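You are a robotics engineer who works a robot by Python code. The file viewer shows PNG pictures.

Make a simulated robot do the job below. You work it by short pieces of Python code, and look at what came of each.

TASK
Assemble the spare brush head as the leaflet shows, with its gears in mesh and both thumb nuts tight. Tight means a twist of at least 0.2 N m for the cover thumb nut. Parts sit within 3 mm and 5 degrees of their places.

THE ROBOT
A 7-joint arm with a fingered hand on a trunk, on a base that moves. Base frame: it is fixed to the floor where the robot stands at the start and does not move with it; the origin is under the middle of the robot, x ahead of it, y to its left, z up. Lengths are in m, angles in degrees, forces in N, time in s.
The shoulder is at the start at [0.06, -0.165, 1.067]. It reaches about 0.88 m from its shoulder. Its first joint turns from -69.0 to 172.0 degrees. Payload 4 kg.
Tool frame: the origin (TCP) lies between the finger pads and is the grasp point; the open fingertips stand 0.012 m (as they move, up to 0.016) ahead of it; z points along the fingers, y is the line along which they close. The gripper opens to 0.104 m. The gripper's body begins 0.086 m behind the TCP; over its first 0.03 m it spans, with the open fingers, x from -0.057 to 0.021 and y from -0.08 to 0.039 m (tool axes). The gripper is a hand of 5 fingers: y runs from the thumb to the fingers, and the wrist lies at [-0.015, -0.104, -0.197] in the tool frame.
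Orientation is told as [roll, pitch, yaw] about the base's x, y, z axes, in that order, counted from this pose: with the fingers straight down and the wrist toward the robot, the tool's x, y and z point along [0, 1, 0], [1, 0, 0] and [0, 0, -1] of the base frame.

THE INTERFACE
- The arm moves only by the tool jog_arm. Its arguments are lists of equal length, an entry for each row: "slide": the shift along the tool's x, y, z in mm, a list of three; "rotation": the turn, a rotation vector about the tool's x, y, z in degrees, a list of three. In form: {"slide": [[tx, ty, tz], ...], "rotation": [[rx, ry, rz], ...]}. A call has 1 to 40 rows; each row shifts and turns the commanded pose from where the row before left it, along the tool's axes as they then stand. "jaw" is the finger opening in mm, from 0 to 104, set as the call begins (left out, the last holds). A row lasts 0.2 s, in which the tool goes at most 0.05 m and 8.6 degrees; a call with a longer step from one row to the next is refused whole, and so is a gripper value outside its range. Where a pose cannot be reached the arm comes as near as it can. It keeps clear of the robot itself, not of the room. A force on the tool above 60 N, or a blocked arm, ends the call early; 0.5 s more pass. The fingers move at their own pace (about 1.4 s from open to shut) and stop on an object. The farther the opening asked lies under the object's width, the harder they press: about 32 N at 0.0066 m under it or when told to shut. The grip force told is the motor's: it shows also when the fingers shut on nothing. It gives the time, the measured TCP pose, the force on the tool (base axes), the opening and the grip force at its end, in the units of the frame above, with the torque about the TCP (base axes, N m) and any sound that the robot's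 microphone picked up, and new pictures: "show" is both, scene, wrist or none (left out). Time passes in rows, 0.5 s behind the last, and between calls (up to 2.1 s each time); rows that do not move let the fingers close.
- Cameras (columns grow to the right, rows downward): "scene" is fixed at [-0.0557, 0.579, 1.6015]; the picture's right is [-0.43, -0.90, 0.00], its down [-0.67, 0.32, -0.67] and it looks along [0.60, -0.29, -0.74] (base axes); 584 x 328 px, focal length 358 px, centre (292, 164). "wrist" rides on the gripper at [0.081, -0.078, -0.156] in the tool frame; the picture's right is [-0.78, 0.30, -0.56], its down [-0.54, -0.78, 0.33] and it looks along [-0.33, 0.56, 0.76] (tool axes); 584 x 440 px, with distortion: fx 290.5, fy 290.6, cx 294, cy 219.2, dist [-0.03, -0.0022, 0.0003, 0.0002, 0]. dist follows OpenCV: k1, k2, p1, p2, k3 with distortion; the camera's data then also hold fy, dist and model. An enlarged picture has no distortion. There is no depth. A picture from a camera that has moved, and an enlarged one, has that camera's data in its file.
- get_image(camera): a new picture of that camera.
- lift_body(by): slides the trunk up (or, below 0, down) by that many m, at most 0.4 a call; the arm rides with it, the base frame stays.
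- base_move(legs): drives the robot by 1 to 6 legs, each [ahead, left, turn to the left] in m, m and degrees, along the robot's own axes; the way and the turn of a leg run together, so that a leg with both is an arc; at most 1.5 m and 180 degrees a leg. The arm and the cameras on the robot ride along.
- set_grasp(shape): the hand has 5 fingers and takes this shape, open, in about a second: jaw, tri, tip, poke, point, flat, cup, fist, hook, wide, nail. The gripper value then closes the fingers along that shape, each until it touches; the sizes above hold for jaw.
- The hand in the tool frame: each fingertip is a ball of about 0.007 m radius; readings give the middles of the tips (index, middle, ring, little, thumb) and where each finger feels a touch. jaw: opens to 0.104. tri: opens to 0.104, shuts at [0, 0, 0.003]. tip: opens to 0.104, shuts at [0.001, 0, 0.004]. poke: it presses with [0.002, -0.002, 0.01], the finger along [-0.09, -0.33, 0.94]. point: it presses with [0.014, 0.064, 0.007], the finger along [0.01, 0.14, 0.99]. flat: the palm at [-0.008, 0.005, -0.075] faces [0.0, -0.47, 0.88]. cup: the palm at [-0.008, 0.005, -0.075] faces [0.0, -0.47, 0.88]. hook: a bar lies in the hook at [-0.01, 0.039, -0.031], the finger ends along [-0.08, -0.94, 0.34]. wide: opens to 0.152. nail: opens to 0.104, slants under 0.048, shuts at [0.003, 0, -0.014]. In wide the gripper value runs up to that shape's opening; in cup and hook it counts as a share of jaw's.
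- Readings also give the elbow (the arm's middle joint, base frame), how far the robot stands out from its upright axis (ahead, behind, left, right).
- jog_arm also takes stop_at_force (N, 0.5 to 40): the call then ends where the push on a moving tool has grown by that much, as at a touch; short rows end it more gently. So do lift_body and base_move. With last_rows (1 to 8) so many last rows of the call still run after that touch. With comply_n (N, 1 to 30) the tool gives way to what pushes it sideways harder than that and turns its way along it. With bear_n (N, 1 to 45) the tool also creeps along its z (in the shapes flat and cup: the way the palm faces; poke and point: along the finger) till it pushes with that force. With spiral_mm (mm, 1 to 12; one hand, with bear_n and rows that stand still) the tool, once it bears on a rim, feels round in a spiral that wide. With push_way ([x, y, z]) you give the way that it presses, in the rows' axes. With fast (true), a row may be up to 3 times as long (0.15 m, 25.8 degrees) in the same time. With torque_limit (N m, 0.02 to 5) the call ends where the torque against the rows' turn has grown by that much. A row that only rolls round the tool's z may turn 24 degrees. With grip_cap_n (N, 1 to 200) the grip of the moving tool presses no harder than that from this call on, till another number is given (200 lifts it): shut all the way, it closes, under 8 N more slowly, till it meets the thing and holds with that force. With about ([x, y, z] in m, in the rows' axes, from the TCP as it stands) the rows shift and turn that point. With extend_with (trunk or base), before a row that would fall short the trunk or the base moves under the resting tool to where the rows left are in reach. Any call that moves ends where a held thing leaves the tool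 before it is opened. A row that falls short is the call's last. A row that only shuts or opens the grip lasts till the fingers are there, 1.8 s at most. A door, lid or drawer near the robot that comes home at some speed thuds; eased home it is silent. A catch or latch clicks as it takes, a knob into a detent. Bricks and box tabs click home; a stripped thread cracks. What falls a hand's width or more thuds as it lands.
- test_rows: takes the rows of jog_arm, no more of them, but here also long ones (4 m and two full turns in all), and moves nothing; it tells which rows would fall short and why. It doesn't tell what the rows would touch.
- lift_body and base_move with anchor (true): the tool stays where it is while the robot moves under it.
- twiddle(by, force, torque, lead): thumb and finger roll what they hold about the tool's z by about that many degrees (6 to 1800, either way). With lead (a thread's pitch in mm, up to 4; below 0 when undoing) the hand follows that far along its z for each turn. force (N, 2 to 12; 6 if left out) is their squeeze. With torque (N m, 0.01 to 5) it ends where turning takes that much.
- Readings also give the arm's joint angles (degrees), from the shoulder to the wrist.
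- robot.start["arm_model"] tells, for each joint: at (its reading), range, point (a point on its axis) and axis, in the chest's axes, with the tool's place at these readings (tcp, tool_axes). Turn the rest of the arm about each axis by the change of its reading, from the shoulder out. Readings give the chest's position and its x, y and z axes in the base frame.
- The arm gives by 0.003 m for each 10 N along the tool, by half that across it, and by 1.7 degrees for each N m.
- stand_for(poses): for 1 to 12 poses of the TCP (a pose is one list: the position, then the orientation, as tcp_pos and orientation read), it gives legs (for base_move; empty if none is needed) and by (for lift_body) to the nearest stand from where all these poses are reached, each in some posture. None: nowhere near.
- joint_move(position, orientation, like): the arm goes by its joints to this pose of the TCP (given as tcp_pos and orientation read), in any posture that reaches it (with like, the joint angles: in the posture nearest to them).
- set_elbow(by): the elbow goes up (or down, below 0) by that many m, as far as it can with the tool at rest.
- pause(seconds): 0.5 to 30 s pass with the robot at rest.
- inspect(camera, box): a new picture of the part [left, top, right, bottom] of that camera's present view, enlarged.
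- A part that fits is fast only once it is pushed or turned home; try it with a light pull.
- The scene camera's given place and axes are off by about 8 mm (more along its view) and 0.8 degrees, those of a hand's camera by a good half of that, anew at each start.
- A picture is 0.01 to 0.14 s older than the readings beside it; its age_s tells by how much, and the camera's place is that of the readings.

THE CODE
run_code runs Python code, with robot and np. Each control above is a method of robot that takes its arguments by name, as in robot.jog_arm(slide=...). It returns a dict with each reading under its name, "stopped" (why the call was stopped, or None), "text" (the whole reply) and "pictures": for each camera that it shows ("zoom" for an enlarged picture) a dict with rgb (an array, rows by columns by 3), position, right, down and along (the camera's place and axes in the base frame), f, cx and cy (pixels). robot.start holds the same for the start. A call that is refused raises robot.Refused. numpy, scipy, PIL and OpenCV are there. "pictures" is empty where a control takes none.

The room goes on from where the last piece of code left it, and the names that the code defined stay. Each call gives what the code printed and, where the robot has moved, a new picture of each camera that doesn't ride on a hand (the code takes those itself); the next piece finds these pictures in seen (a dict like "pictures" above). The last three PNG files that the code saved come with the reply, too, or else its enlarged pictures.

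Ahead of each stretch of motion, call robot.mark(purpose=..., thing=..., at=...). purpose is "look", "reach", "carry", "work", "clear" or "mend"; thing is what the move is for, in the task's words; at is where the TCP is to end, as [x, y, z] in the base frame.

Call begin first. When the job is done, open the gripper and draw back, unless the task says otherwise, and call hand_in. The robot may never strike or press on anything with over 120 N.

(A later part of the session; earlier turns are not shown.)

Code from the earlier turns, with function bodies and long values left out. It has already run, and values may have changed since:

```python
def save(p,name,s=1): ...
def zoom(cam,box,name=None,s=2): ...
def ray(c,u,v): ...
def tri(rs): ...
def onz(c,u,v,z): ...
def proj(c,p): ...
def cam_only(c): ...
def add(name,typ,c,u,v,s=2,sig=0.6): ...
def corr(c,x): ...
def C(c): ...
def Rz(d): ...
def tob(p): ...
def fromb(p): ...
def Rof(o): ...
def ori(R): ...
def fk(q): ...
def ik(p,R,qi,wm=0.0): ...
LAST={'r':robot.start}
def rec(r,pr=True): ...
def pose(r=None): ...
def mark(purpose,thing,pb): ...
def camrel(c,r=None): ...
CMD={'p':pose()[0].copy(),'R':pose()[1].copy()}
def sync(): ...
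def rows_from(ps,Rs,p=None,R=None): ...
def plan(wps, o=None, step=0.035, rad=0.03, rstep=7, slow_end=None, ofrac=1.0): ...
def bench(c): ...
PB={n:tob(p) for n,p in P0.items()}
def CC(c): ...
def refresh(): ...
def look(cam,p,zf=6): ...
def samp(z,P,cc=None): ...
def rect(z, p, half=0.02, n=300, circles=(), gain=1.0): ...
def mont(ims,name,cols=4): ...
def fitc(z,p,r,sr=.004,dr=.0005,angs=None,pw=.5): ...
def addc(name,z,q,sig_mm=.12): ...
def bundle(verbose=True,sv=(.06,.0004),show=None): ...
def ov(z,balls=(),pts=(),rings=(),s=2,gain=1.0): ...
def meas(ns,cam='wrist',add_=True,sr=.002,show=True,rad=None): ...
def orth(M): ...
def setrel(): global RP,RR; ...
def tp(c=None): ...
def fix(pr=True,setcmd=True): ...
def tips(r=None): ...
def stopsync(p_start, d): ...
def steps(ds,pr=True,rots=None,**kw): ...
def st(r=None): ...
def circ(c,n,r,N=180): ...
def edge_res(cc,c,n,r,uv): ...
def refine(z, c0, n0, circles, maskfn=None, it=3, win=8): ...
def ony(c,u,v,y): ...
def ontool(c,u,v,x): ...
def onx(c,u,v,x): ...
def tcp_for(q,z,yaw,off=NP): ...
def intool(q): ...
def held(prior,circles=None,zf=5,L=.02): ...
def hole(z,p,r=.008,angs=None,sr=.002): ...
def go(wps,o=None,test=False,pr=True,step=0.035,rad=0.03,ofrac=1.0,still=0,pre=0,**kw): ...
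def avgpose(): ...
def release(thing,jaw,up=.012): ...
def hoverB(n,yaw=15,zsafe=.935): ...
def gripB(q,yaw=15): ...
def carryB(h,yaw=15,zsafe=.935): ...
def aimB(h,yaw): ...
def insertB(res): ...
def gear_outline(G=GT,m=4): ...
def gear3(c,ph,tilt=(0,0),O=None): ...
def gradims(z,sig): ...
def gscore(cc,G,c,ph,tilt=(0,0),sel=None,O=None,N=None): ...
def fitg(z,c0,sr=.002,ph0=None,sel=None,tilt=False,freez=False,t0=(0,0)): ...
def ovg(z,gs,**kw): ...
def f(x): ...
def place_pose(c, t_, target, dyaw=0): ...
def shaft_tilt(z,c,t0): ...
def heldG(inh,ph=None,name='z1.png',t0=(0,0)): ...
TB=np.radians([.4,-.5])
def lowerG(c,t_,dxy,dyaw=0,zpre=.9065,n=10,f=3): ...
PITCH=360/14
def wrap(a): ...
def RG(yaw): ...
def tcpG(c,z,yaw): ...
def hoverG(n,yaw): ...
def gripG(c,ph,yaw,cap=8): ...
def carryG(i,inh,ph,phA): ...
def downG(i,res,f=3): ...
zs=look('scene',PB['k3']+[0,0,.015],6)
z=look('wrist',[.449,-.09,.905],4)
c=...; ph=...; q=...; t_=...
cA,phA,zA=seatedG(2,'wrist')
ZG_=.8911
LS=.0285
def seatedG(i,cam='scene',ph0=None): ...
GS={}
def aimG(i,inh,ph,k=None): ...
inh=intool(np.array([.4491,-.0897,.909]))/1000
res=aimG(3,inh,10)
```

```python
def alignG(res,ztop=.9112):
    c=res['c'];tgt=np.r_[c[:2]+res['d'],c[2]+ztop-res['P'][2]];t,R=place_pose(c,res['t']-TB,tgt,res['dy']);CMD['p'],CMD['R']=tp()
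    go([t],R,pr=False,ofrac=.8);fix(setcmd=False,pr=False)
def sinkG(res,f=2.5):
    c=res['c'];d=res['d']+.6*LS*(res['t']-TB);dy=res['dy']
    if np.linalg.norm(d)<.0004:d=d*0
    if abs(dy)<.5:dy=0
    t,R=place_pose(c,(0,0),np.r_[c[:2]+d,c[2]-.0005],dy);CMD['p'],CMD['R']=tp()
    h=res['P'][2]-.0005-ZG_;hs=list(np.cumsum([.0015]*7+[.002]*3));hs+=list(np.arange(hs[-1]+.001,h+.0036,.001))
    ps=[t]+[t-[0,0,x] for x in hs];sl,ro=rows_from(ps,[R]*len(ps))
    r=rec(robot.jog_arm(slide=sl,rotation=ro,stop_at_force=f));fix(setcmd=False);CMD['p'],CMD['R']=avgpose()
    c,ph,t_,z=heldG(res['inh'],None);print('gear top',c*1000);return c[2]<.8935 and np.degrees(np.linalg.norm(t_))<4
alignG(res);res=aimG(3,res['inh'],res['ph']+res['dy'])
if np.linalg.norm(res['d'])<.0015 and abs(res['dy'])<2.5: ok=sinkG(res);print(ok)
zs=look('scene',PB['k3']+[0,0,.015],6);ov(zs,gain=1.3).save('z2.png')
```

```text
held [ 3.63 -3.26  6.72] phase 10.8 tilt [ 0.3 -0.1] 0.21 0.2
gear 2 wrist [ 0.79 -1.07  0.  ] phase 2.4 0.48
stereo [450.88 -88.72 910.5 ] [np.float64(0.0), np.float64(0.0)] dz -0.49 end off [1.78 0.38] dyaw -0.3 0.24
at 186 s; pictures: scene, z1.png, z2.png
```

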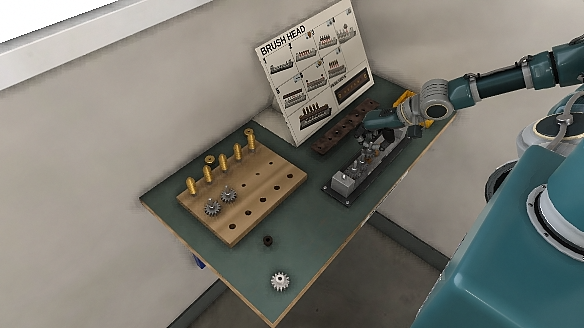

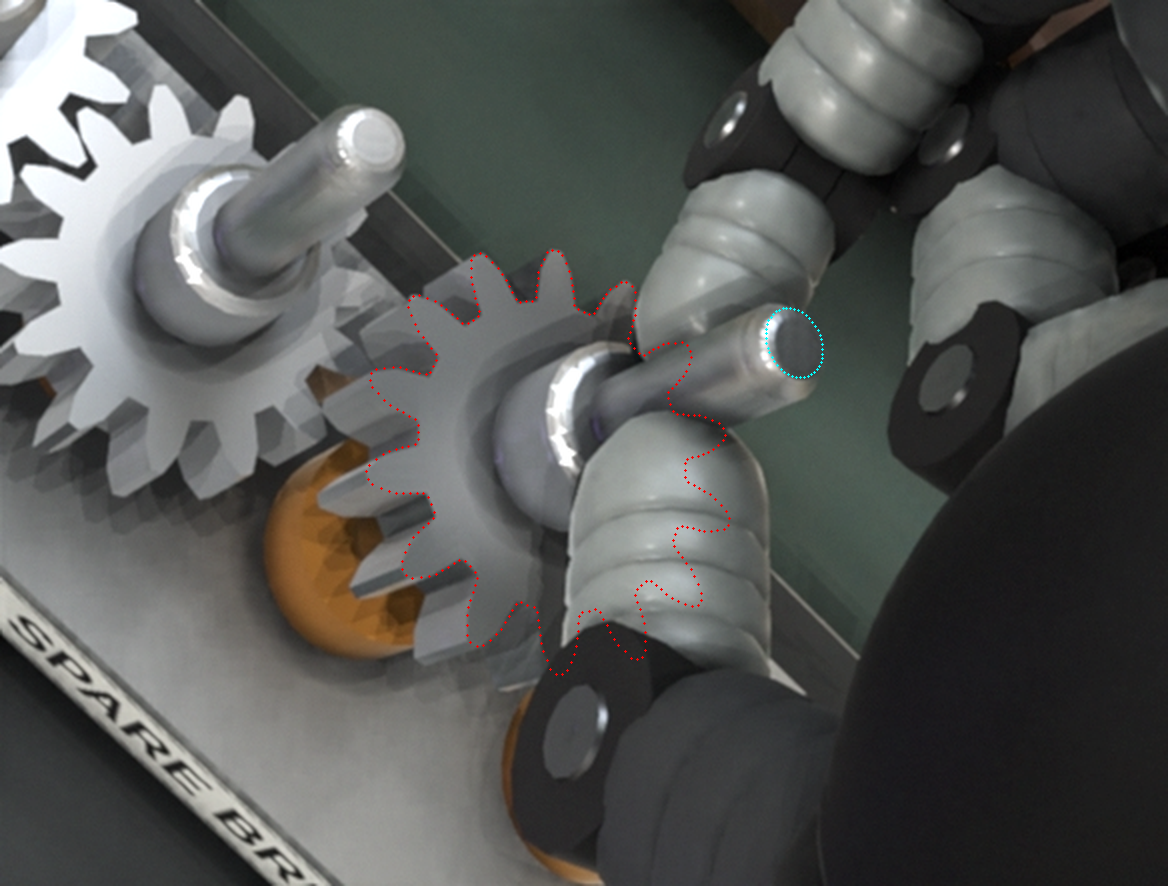

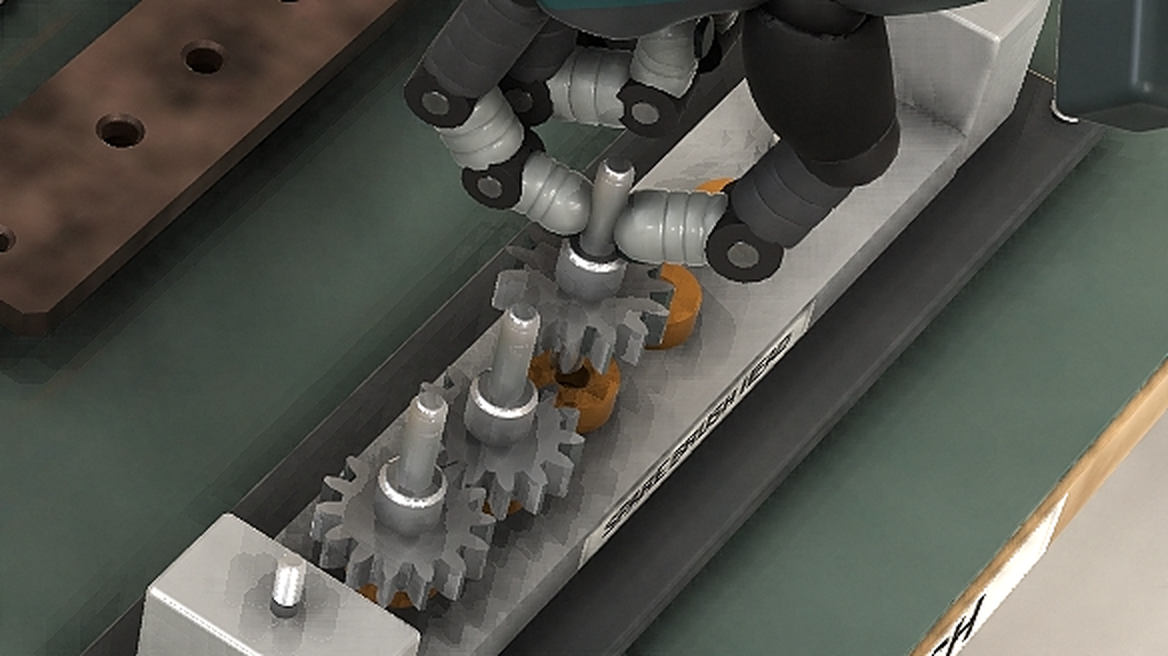

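```python
def sinkG(res,f=2.5):
    c=res['c'];d=res['d']+.6*LS*(res['t']-TB);dy=res['dy']
    if np.linalg.norm(d)<.0004:d=d*0
    if abs(dy)<.5:dy=0
    t,R=place_pose(c,(0,0),np.r_[c[:2]+d,c[2]],dy);CMD['p'],CMD['R']=tp()
    h=res['P'][2]-ZG_;hs=list(np.cumsum([.0005,.001]+[.0015]*6+[.002]*3));hs+=list(np.arange(hs[-1]+.001,h+.0036,.001))
    ps=[t]+[t-[0,0,x] for x in hs];sl,ro=rows_from(ps,[R]*len(ps))
    r=rec(robot.jog_arm(slide=sl,rotation=ro,stop_at_force=f));fix(setcmd=False);CMD['p'],CMD['R']=avgpose()
    c,ph,t_,z=heldG(res['inh'],None);print('gear top',c*1000);return c[2]<.8935 and np.degrees(np.linalg.norm(t_))<4
mark('carry','gear shaft',[.452,-.091,.899])
ok=sinkG(res);print(ok)
zs=look('scene',PB['k3']+[0,0,.015],6);ov(zs,gain=1.3).save('z2.png')
```

```text
t188.5 p [451.9 -92.1 905. ] o [ 1.8 -3.8 16.5] F [ 0.4 -0.9 -0.3] T [-0.02 -0.03  0.02] w 0.0022 ff 7.9 stop: stopped in row 11: the force on the tool changed by as much as was asked; the commanded po {'touch': [[0.0055, 0.0022, -0.0126], None, None, None, [0.0038, -0.0062, -0.0132]]}
true [451.87 -93.58 907.83] [ 1.82 -3.92 16.44] -cmd [-2.72 -1.04 -9.98]
held [ 3.32 -2.9   7.23] phase 12.0 tilt [-0.3 -0.3] 0.21 0.19
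gear top [448.563  -90.8575 900.5272]
False
at 188 s; pictures: scene, z1.png, z2.png
```

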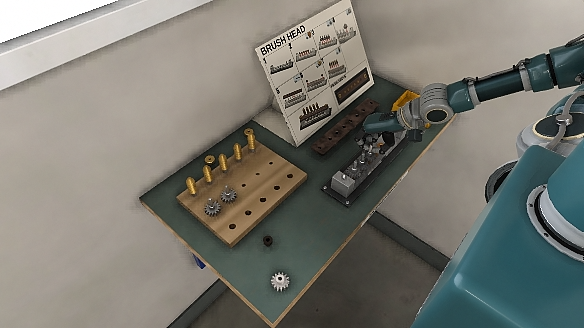

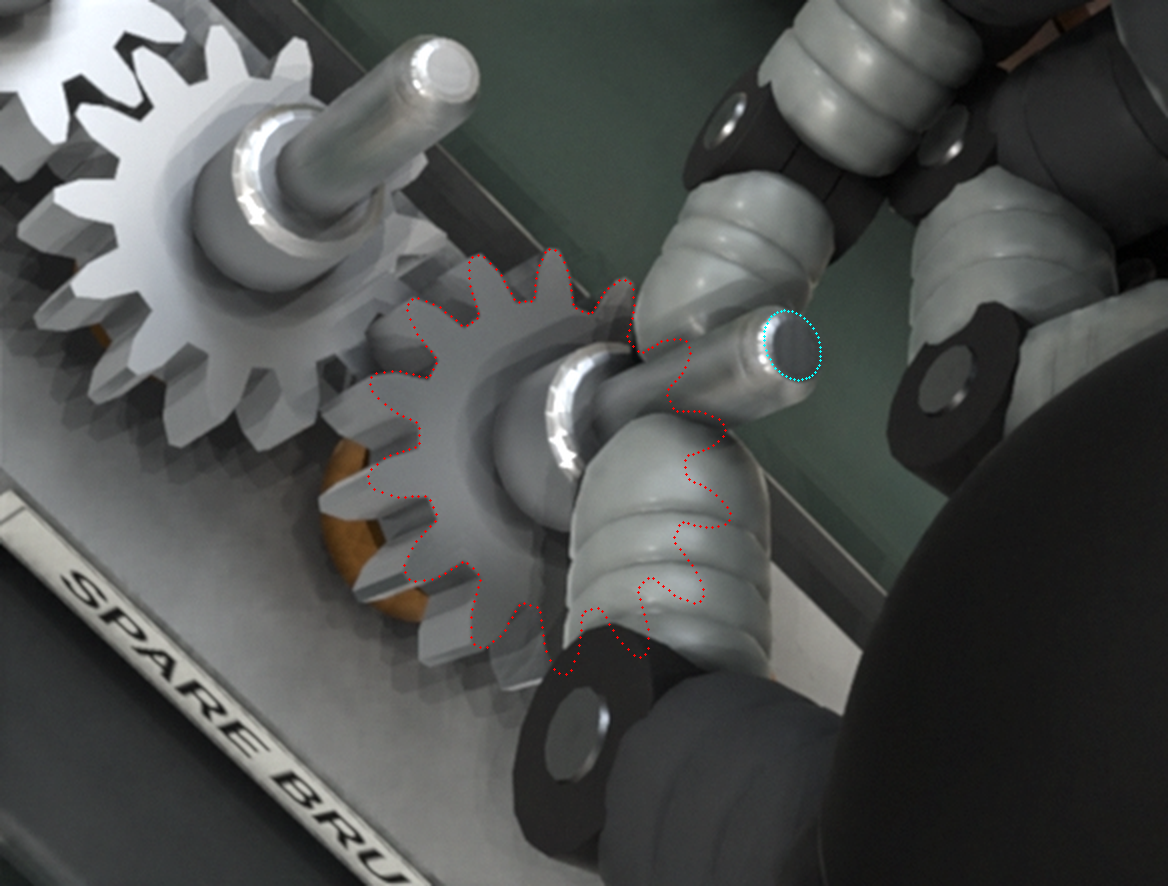

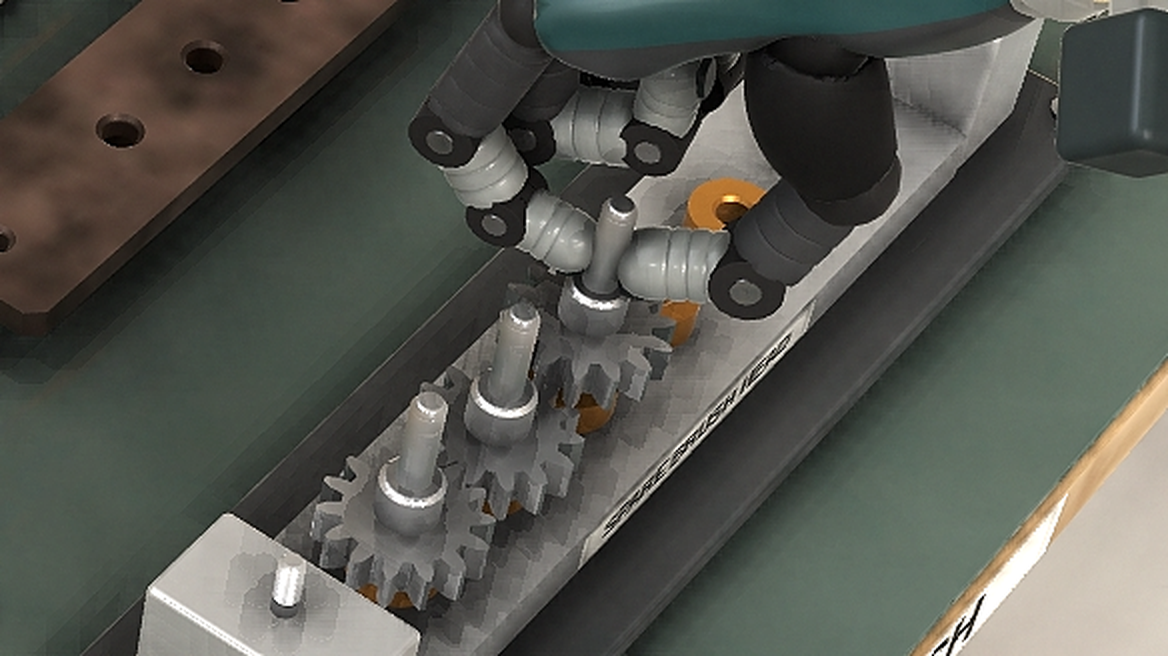

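```python
def meshG(i,inh,f=2.5):
    c,ph,t_,z=heldG(inh,None);cA,phA,zA=seatedG(i-1,'wrist');dy=wrap(PITCH/2-phA-ph);print('dy',dy)
    dy=dy+np.sign(dy)*.4
    t,R=place_pose(c,(0,0),c+[0,0,.0003],dy);CMD['p'],CMD['R']=tp()
    h=c[2]-ZG_;hs=[0]+list(np.arange(.001,h+.004,.0012))
    ps=[t]+[t-[0,0,x] for x in hs];sl,ro=rows_from(ps,[R]*len(ps))
    r=rec(robot.jog_arm(slide=sl,rotation=ro,stop_at_force=f));fix(setcmd=False);CMD['p'],CMD['R']=avgpose()
    c,ph,t_,z=heldG(inh,None);print('gear top',c*1000);return c[2]<.8935 and np.degrees(np.linalg.norm(t_))<4
ok=meshG(3,res['inh']);print(ok)
zs=look('scene',PB['k3']+[0,0,.015],6);ov(zs,gain=1.3).save('z2.png')
```

```text
held [ 3.31 -2.94  7.22] phase 11.8 tilt [-0.2 -0.3] 0.21 0.19
gear 2 wrist [ 1.27 -1.77  0.  ] phase 2.3 0.45
dy -1.3049931430493213
t191.6 p [451.1 -91.5 898.5] o [ 1.8 -3.7 15. ] F [-0.7 -0.4 -0.8] T [-0.   -0.01  0.03] w 0.0022 ff 7.7 stop: stopped in row 13: the force on the tool changed by as much as was asked; the commanded po {'touch': [[0.005, 0.0019, -0.0127], None, None, None, [0.0038, -0.0057, -0.0129]]}
true [451.98 -92.87 898.48] [ 1.82 -3.82 15.  ] -cmd [ 0.11  0.71 -9.35]
held [ 3.22 -2.95  7.22] phase 16.2 tilt [ 0.8 -0.3] 0.24 0.19
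gear top [448.701  -90.1846 891.1859]
True
at 192 s; pictures: scene, z1.png, z2.png
```

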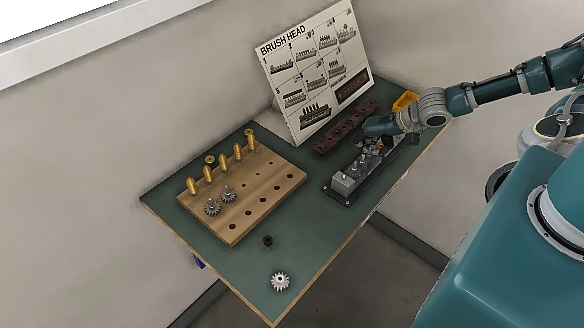

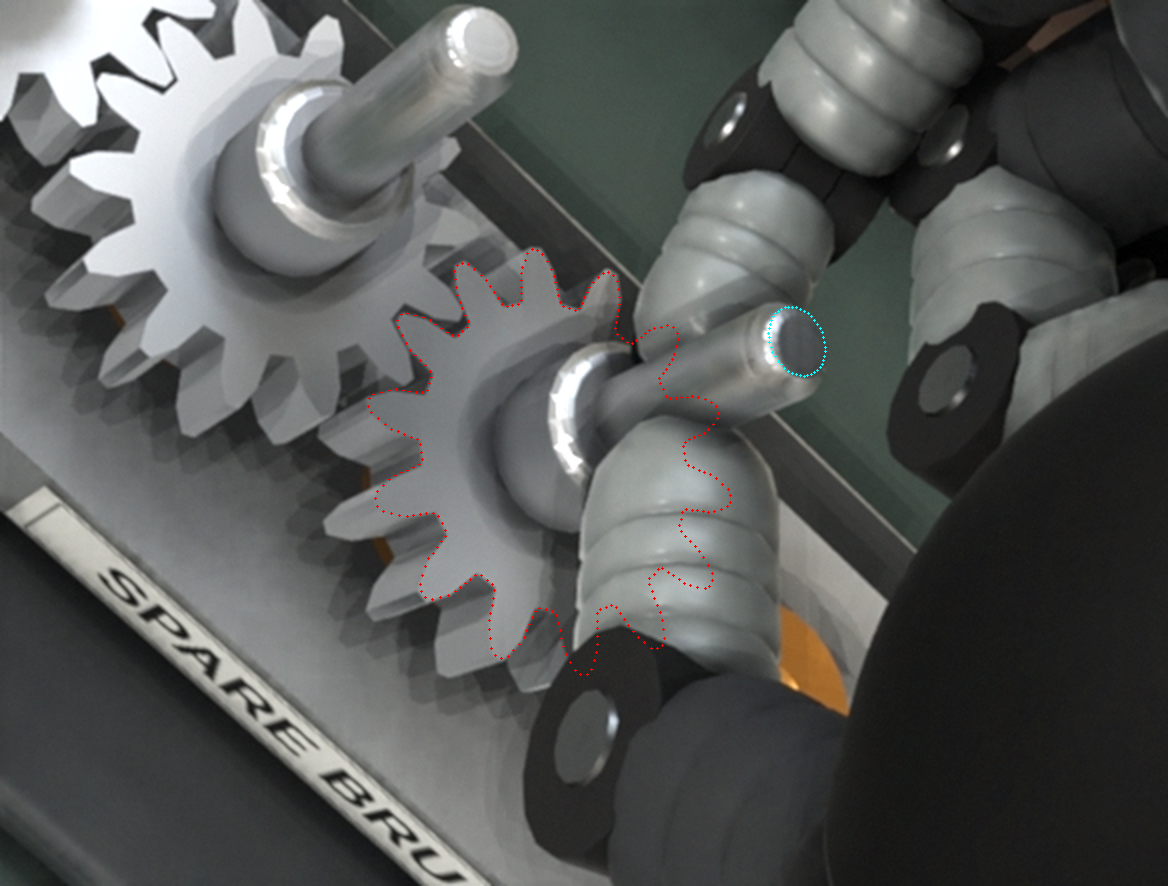

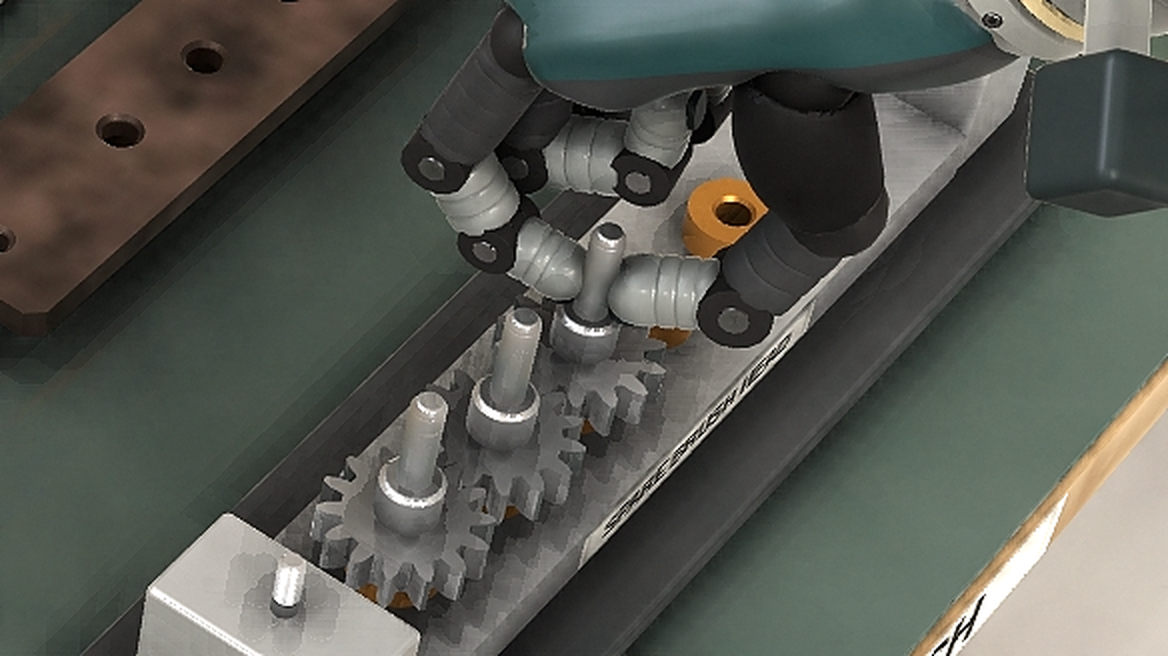

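```python
def carryG(i,inh,ph,phA,zh=.9145):
    k=PB['k%d'%i];mark('carry','gear shaft',[k[0]+.003,k[1],.905])
    r=steps([[0,0,d] for d in(.002,.005,.008,.008,.004)],pr=False);fix(setcmd=False,pr=False)
    inh=np.r_[inh[:2],(inh[2]+.0136)/2]
    c,ph,t_,z=heldG(inh,ph);inh=intool(c)/1000
    if np.degrees(np.linalg.norm(t_))>8:print('CHECK');return
    dy=wrap(PITCH/2-phA-ph);t,R=place_pose(c,t_-TB,np.r_[k[:2],zh],dy);CMD['p'],CMD['R']=tp();p=CMD['p'].copy()
    go([[p[0]-.005,p[1]-.005,.955],[t[0]+.06,t[1]-.005,.955],[t[0]+.008,t[1],.95],t],R,rad=.025,step=.035,ofrac=.8);fix(setcmd=False)
    return aimG(i,inh,ph+dy)
def sinkG(res,f=2.5):
    c=res['c'];dy=res['dy'];tl=res['t']-TB;d=res['d']
    if np.degrees(np.linalg.norm(tl))<1.2:d=d+.6*LS*tl;tl=(0,0)
    if abs(dy)<.4:dy=0
    t,R=place_pose(c,tl,np.r_[c[:2]+d,c[2]],dy);CMD['p'],CMD['R']=tp()
    h=res['P'][2]-ZG_;hs=list(np.cumsum([.001,.002,.002]+[.0015]*6+[.002]*2));hs+=list(np.arange(hs[-1]+.001,h+.0036,.001))
    ps=[t]+[t-[0,0,x] for x in hs];sl,ro=rows_from(ps,[R]*len(ps))
    r=rec(robot.jog_arm(slide=sl,rotation=ro,stop_at_force=f));fix(setcmd=False);CMD['p'],CMD['R']=avgpose()
    c,ph,t_,z=heldG(res['inh'],None);print('gear top',c*1000);return c[2]<.8935 and np.degrees(np.linalg.norm(t_))<4
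c,ph=hoverG('g2top',12)
cA,phA,zA=seatedG(3);GS={3:cA};seatedG(2);seatedG(1)
inh,ph=gripG(c,ph,12,cap=10);res=carryG(4,inh,ph,phA)
```

```text
t197.2 p [647.5 247.9 916.3] o [ 0.3 -4.9 11.9] F [ 0.7  0.6 -0.2] T [-0.04 -0.02  0.01] w 0.0217 ff 0.2 stop:  {}
true [646.23 248.67 917.19] [ 0.25 -4.95 11.95] -cmd [ 0.23 -0.19 -1.81]
tray gear [641.1108 250.4323 882.5   ] 13.0 0.38
gear 3 scene [-0.75  0.96  0.  ] phase 16.0 0.34
gear 2 scene [-0.53  0.89  0.  ] phase 24.4 0.36
gear 1 scene [0.47 0.29 0.  ] phase 10.5 0.49
true [645.87 249.18 896.56] [-0.09 -5.2  11.77] -cmd [ 1.94 -0.02  0.56]
off [-0.6777  0.7071  0.    ] 0.25
t200.5 p [645.6 250.4 897.3] o [ 0.  -5.3 11.9] F [ 0.3 -0.9 -0.8] T [-0.01  0.02  0.02] w 0.003 ff 4.6 stop:  {'mean force': [0.58, 0.12, -0.08], 'touch': [[0.0037, 0.0019, -0.0133], None, None, None, [0.0024, -0.0058, -0.0146]]}
gripped [ 1.44 -4.47 13.46] 14.3 0.28
held [ 1.6  -5.09 13.47] phase 15.0 tilt [ 0.2 -1. ] 0.23 0.21
t207.1 p [ 452.  -124.6  928.8] o [-0.7 -4.9 19.6] F [ 0.6  0.4 -0.8] T [-0.01 -0.01  0.01] w 0.0019 ff 9.4 stop:  {'touch': [[0.004, 0.0015, -0.0104], None, None, None, [0.0023, -0.0053, -0.012]]}
true [ 453.15 -124.18  928.81] [-0.78 -4.94 19.55] -cmd [-0.08  0.2   0.43]
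held [ 3.65 -5.75 13.39] phase 9.4 tilt [ 2.7 -2.3] 0.27 0.24
gear 3 wrist [0.25 1.08 0.  ] phase 16.0 0.45
stereo [ 447.08 -122.71  914.48] [np.float64(0.1), np.float64(0.1)] dz -0.45 end off [-3.15  2.47] dyaw -12.5 0.44
at 207 s; pictures: scene, z1.png, z2.png
```

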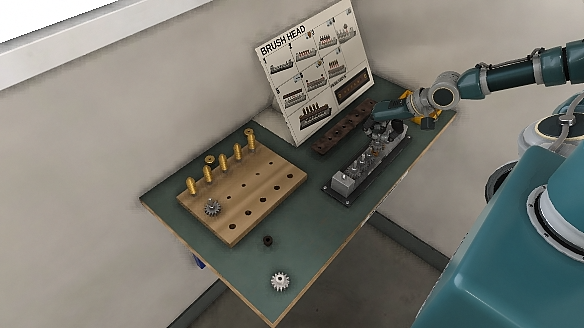

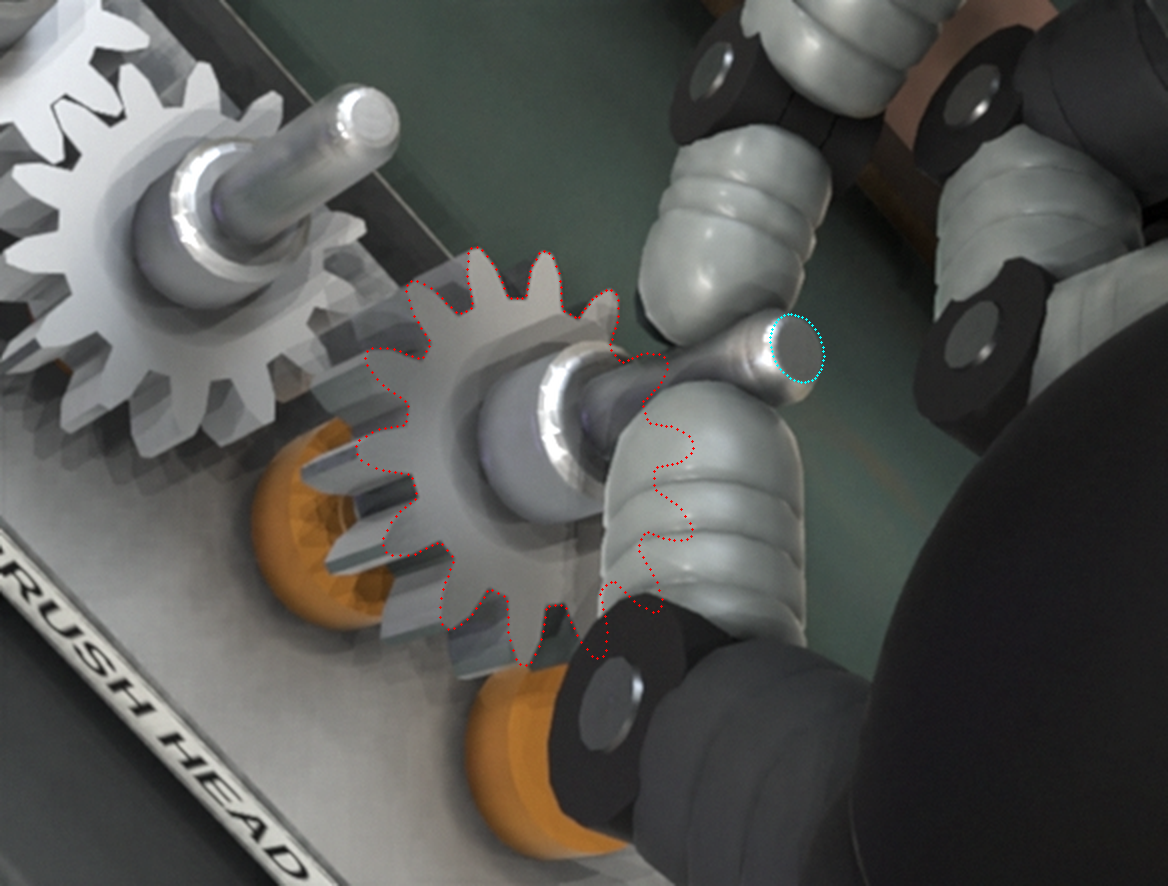

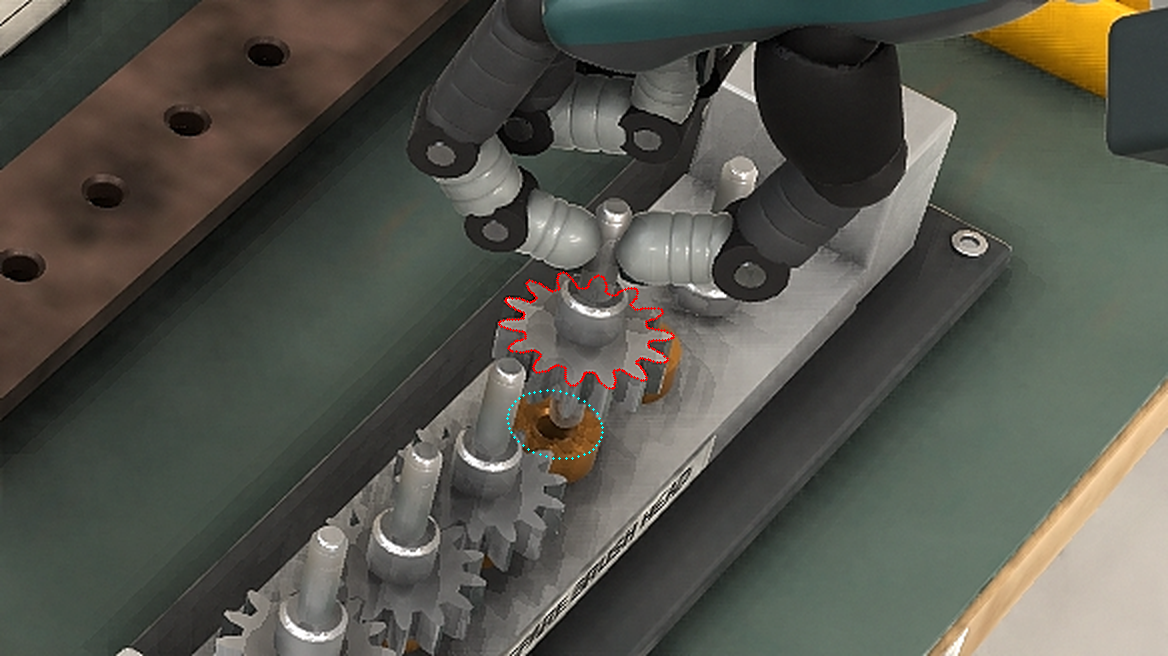

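```python
def alignG(res,ztop=.9125,**kw):
    c=res['c'];tgt=np.r_[c[:2]+res['d'],c[2]+ztop-res['P'][2]];t,R=place_pose(c,res['t']-TB,tgt,res['dy']);CMD['p'],CMD['R']=tp()
    go([t],R,ofrac=.8,**kw);fix(setcmd=False,pr=False)
alignG(res,grip_cap_n=7);res=aimG(4,res['inh'],res['ph']+res['dy'])
if np.linalg.norm(res['d'])<.0025 and abs(res['dy'])<3 and np.degrees(np.linalg.norm(res['t']-TB))<2.5:
    ok=sinkG(res);print(ok)
    zs=look('scene',PB['k4']+[0,0,.015],6);ov(zs,gain=1.3).save('z2.png')
```

```text
t208.9 p [ 453.1 -126.1  925.7] o [-3.  -6.1  7.5] F [-0.3  0.9 -0.4] T [-0.03 -0.02  0.02] w 0.0016 ff 6.6 stop:  {'touch': [[0.0026, 0.0012, -0.0124], None, None, None, [0.002, -0.0056, -0.0123]]}
held [ 5.83 -5.16 13.78] phase 25.3 tilt [ 0.  -5.7] 0.1 0.22
gear 3 wrist [-1.58  0.76  0.  ] phase 16.1 0.4
stereo [ 448.61 -119.45  914.58] [np.float64(0.5), np.float64(0.5)] dz 2.35 end off [-0.28  7.41] dyaw -2.8 0.31
at 209 s; pictures: scene, z1.png, z2.png
```

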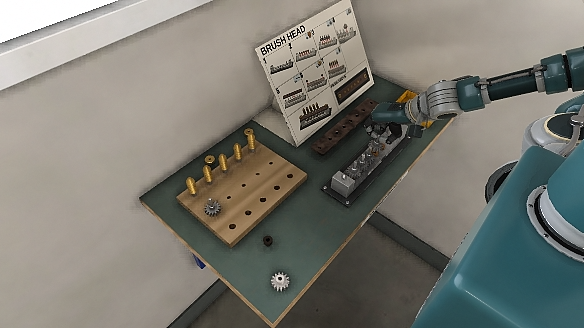

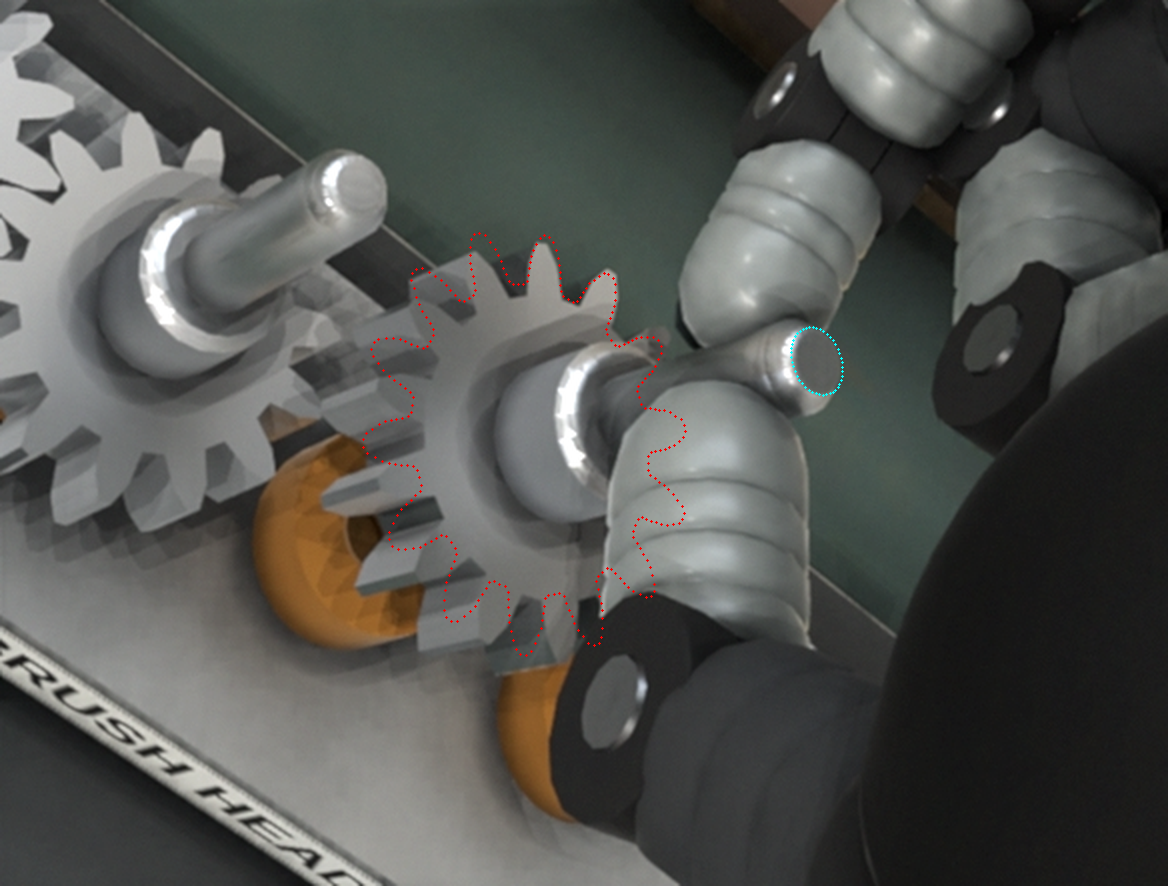

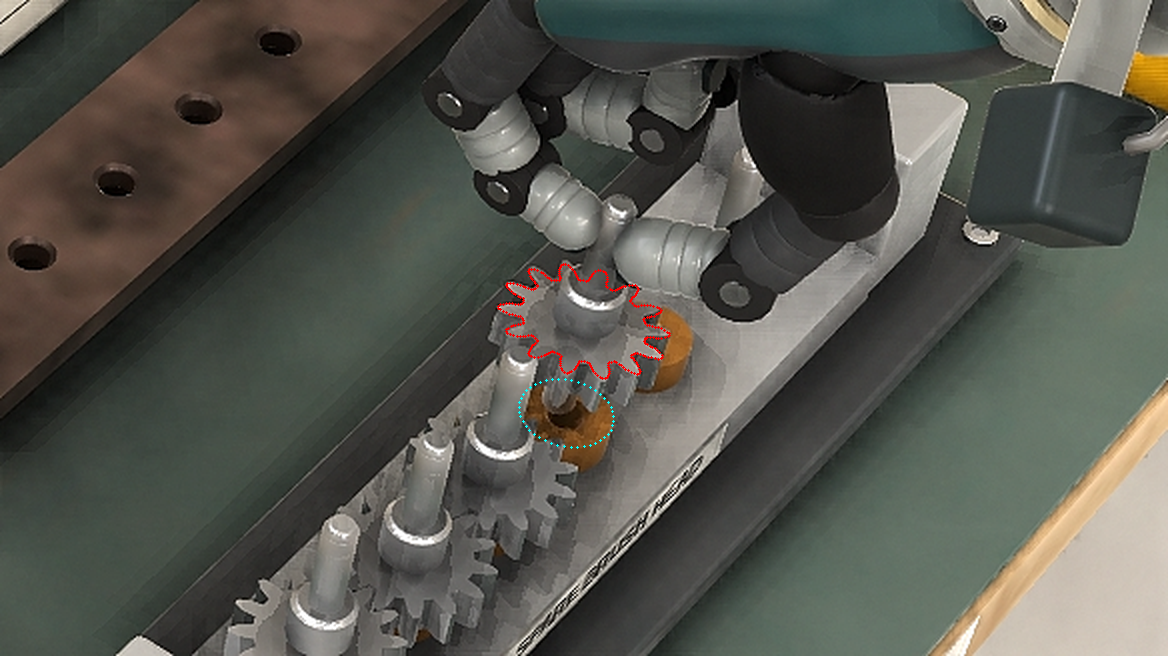

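```python
res=aimG(4,np.array([.0028,-.0053,.0138]),None)
```

```text
held [ 3.91 -5.17 13.76] phase 6.3 tilt [-0.8 -1.9] 0.27 0.21
gear 3 wrist [-1.58  0.76  0.  ] phase 16.0 0.4
stereo [ 449.83 -121.94  912.58] [np.float64(0.1), np.float64(0.1)] dz 0.23 end off [1.32 3.05] dyaw -9.5 0.42
at 209 s; pictures: z1.png, z2.png
```

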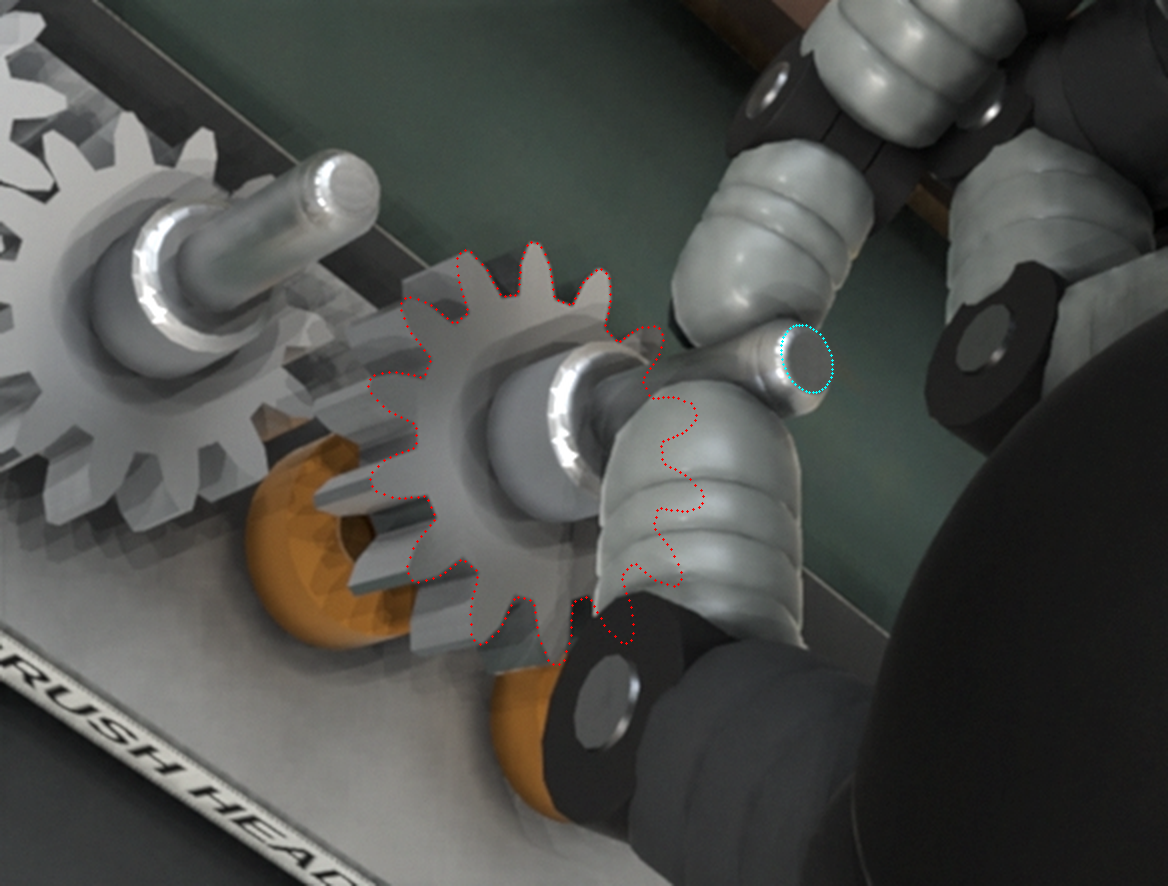

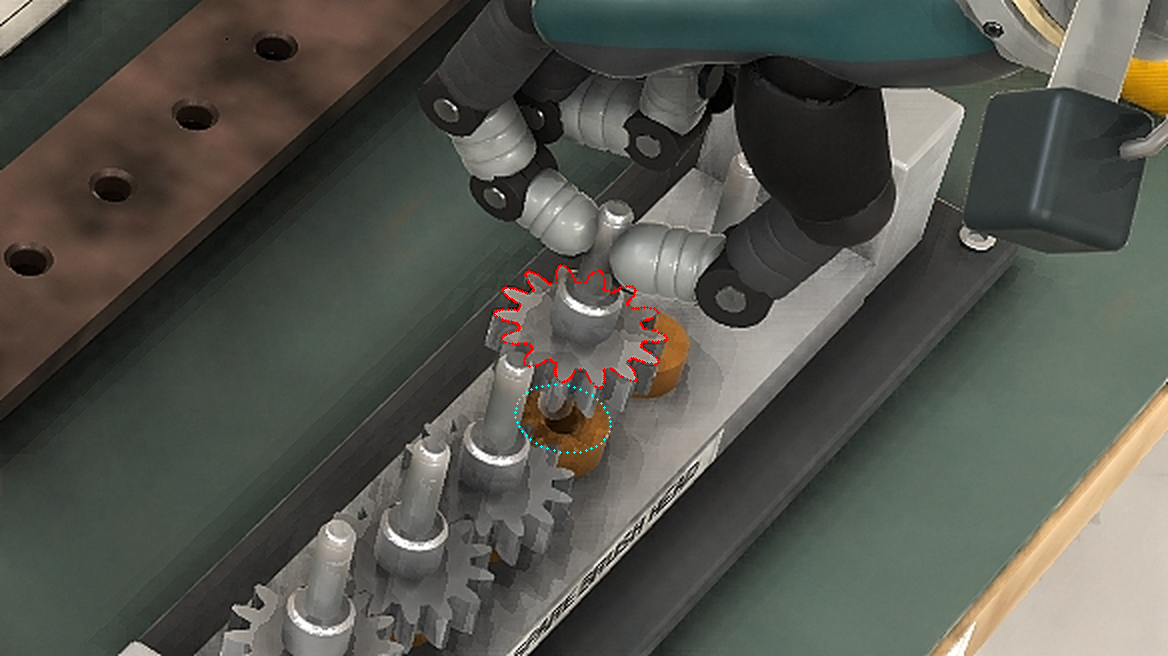

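```python
print(LAST['r']['joint angles'])
alignG(res,ztop=.9117);print(LAST['r']['joint angles']);res=aimG(4,res['inh'],None)
if np.linalg.norm(res['d'])<.0025 and abs(res['dy'])<3 and np.degrees(np.linalg.norm(res['t']-TB))<2.5:
    ok=sinkG(res);print(ok)
    zs=look('scene',PB['k4']+[0,0,.015],6);ov(zs,gain=1.3).save('z2.png')
```

```text
[71.0, 99.3, -106.9, 116.6, 35.7, -19.4, 46.4]
t210.0 p [ 452.2 -129.5  926. ] o [-4.4 -4.9 -2.1] F [ 0.3 -0.5 -0.5] T [ 0.01 -0.02  0.02] w 0.0016 ff 6.9 stop:  {'touch': [[0.0033, 0.0011, -0.0121], None, None, None, [0.0016, -0.0061, -0.0128]]}
[75.1, 98.3, -110.4, 119.8, 25.5, -30.6, 62.6]
held [ 4.17 -5.31 13.49] phase 22.3 tilt [ 0.1 -1.2] 0.27 0.24
gear 3 wrist [-0.73 -1.99  0.  ] phase 15.9 0.38
stereo [ 448.79 -124.53  910.92] [np.float64(0.1), np.float64(0.1)] dz -1.86 end off [-0.17  0.07] dyaw 0.4 0.41
t214.2 p [ 452.7 -129.7  905. ] o [-4.4 -4.8 -2.1] F [-0.6 -0.5 -0.4] T [-0.02 -0.03 -0.01] w 0.0025 ff 7.4 stop: stopped in row 17: the force on the tool changed by as much as was asked; the commanded po {'touch': [[0.0015, 0.0011, -0.0119], None, None, None, [0.0005, -0.0066, -0.0141]]}
true [ 453.02 -129.24  906.81] [-4.49 -4.83 -2.07] -cmd [  1.27   0.4  -20.15]
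held [ 2.75 -4.69 15.53] phase 2.9 tilt [ 1.9 -3.7] 0.24 0.26
gear top [ 449.7276 -127.6046  890.7696]
False
at 214 s; pictures: scene, z1.png, z2.png
```

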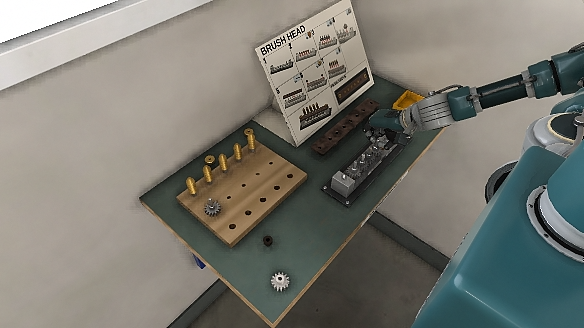

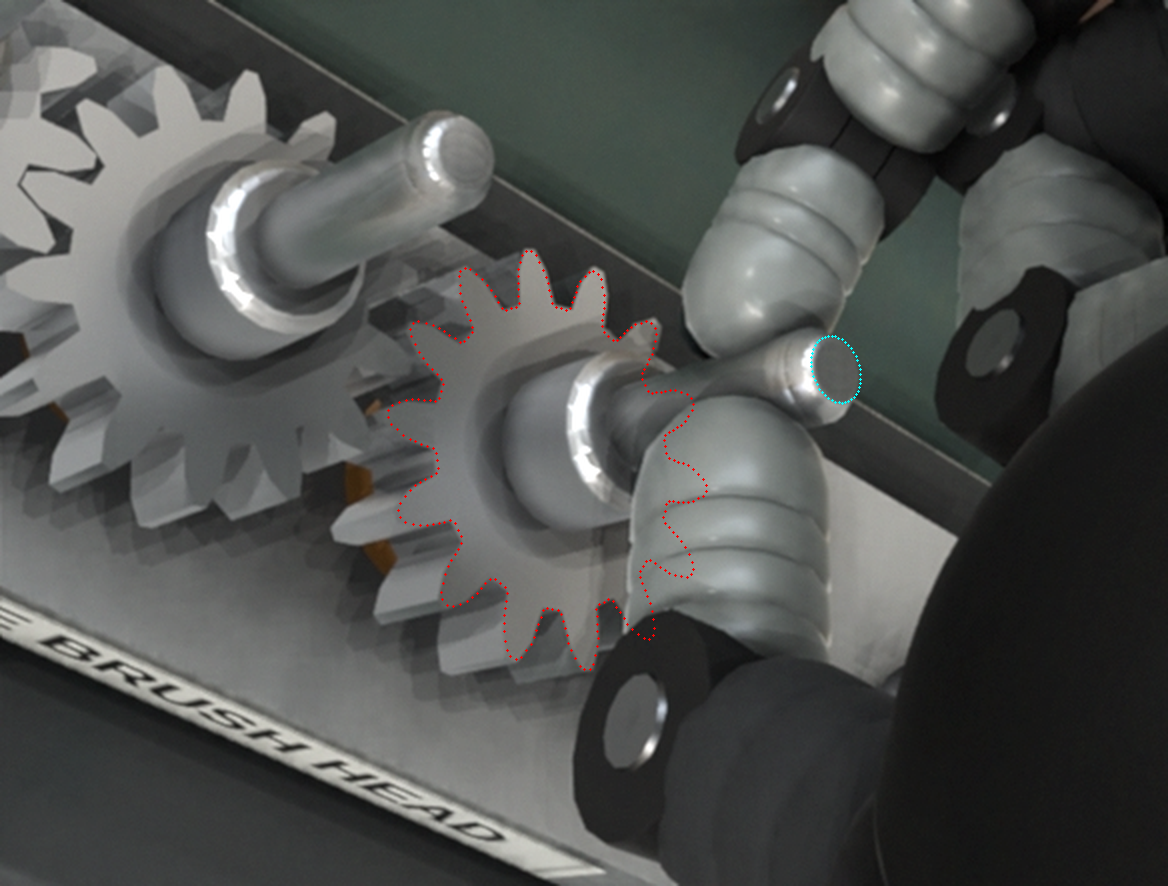

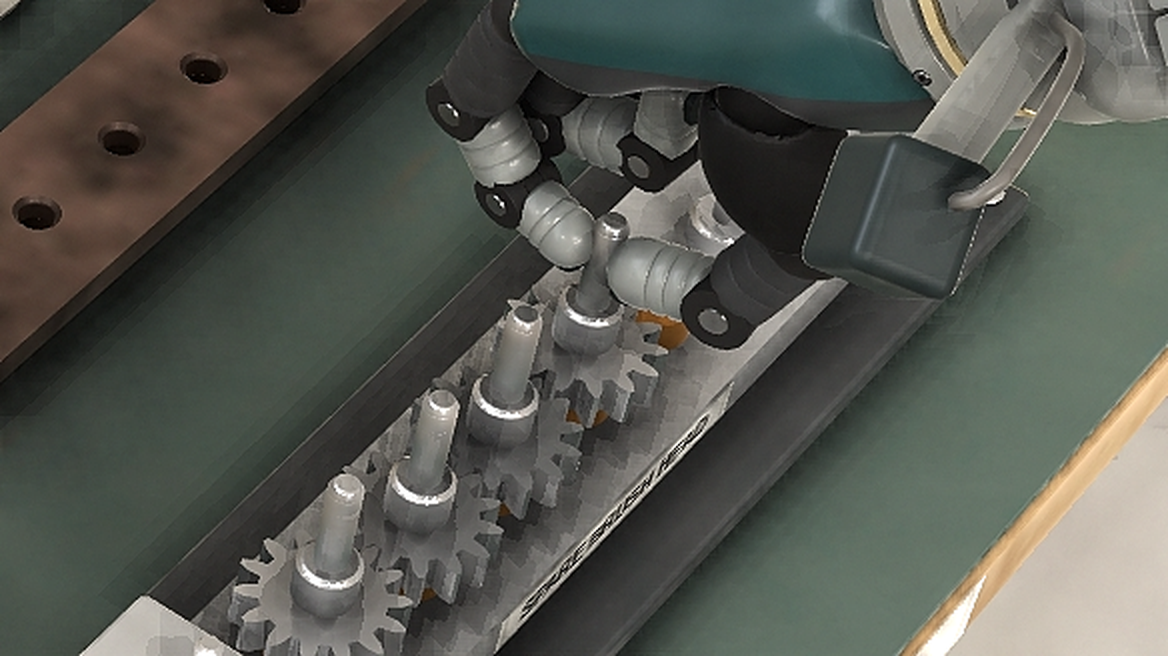

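```python
c,ph=hoverG('g1top',18)
cA,phA,zA=seatedG(4);GS={4:cA};seatedG(3);seatedG(2);seatedG(1)
ovg(zA,[(cA,phA,(0,0))],gain=1.3).save('z3.png')
inh,ph=gripG(c,ph,18,cap=7);res=carryG(5,inh,ph,phA,zh=.9135)
```

```text
t219.7 p [642.7 304.1 917.2] o [-0.1 -5.1 18.1] F [-0.5  0.1 -0.3] T [-0.   -0.03  0.  ] w 0.0221 ff 0.1 stop:  {}
true [642.88 304.07 917.45] [ 0.01 -5.1  18.08] -cmd [-2.99  2.92 -1.55]
tray gear [642.2482 303.0043 882.5   ] 12.8 0.34
gear 4 scene [ 0.04 -0.41  0.  ] phase 2.3 0.37
gear 3 scene [-0.76  1.    0.  ] phase 16.0 0.35
gear 2 scene [-0.55  0.87  0.  ] phase 24.3 0.35
gear 1 scene [0.47 0.27 0.  ] phase 10.5 0.48
true [644.88 301.2  896.88] [-0.07 -5.17 18.08] -cmd [-0.31 -0.87  0.88]
off [-1.0337  0.7454  0.    ] 0.23
t222.0 p [645.1 302.  897. ] o [-0.1 -5.1 18.1] F [ 0.1 -0.3  0.7] T [-0.04 -0.04 -0.01] w 0.0036 ff 7.2 stop:  {'mean force': [0.36, -0.1, 0.2], 'touch': [[0.0024, 0.0016, -0.0139], None, None, None, [0.0012, -0.006, -0.0147]]}
gripped [ 0.38 -3.97 14.03] 13.2 0.25
held [ 1.28 -5.44 13.68] phase 20.7 tilt [ 1.9 -2.2] 0.22 0.22
t228.5 p [ 455.9 -160.7  926.6] o [-1.9 -6.   8.4] F [ 0.5  0.7 -1.6] T [-0.01  0.    0.02] w 0.0023 ff 7.7 stop:  {'touch': [[0.0017, 0.0014, -0.0111], None, None, None, [0.0021, -0.0067, -0.0111]]}
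true [ 456.48 -160.51  927.68] [-2.05 -6.05  8.23] -cmd [ 3.39 -1.1  -0.04]
held [ 3.58 -5.16 13.63] phase 1.5 tilt [-0.2 -4.1] 0.27 0.24
gear 4 wrist [ 0.97 -1.19  0.  ] phase 2.4 0.41
stereo [ 452.12 -157.61  912.98] [np.float64(0.3), np.float64(0.3)] dz -0.49 end off [3.37 3.43] dyaw 8.9 0.45
at 228 s; pictures: scene, z3.png, z1.png, z2.png
```

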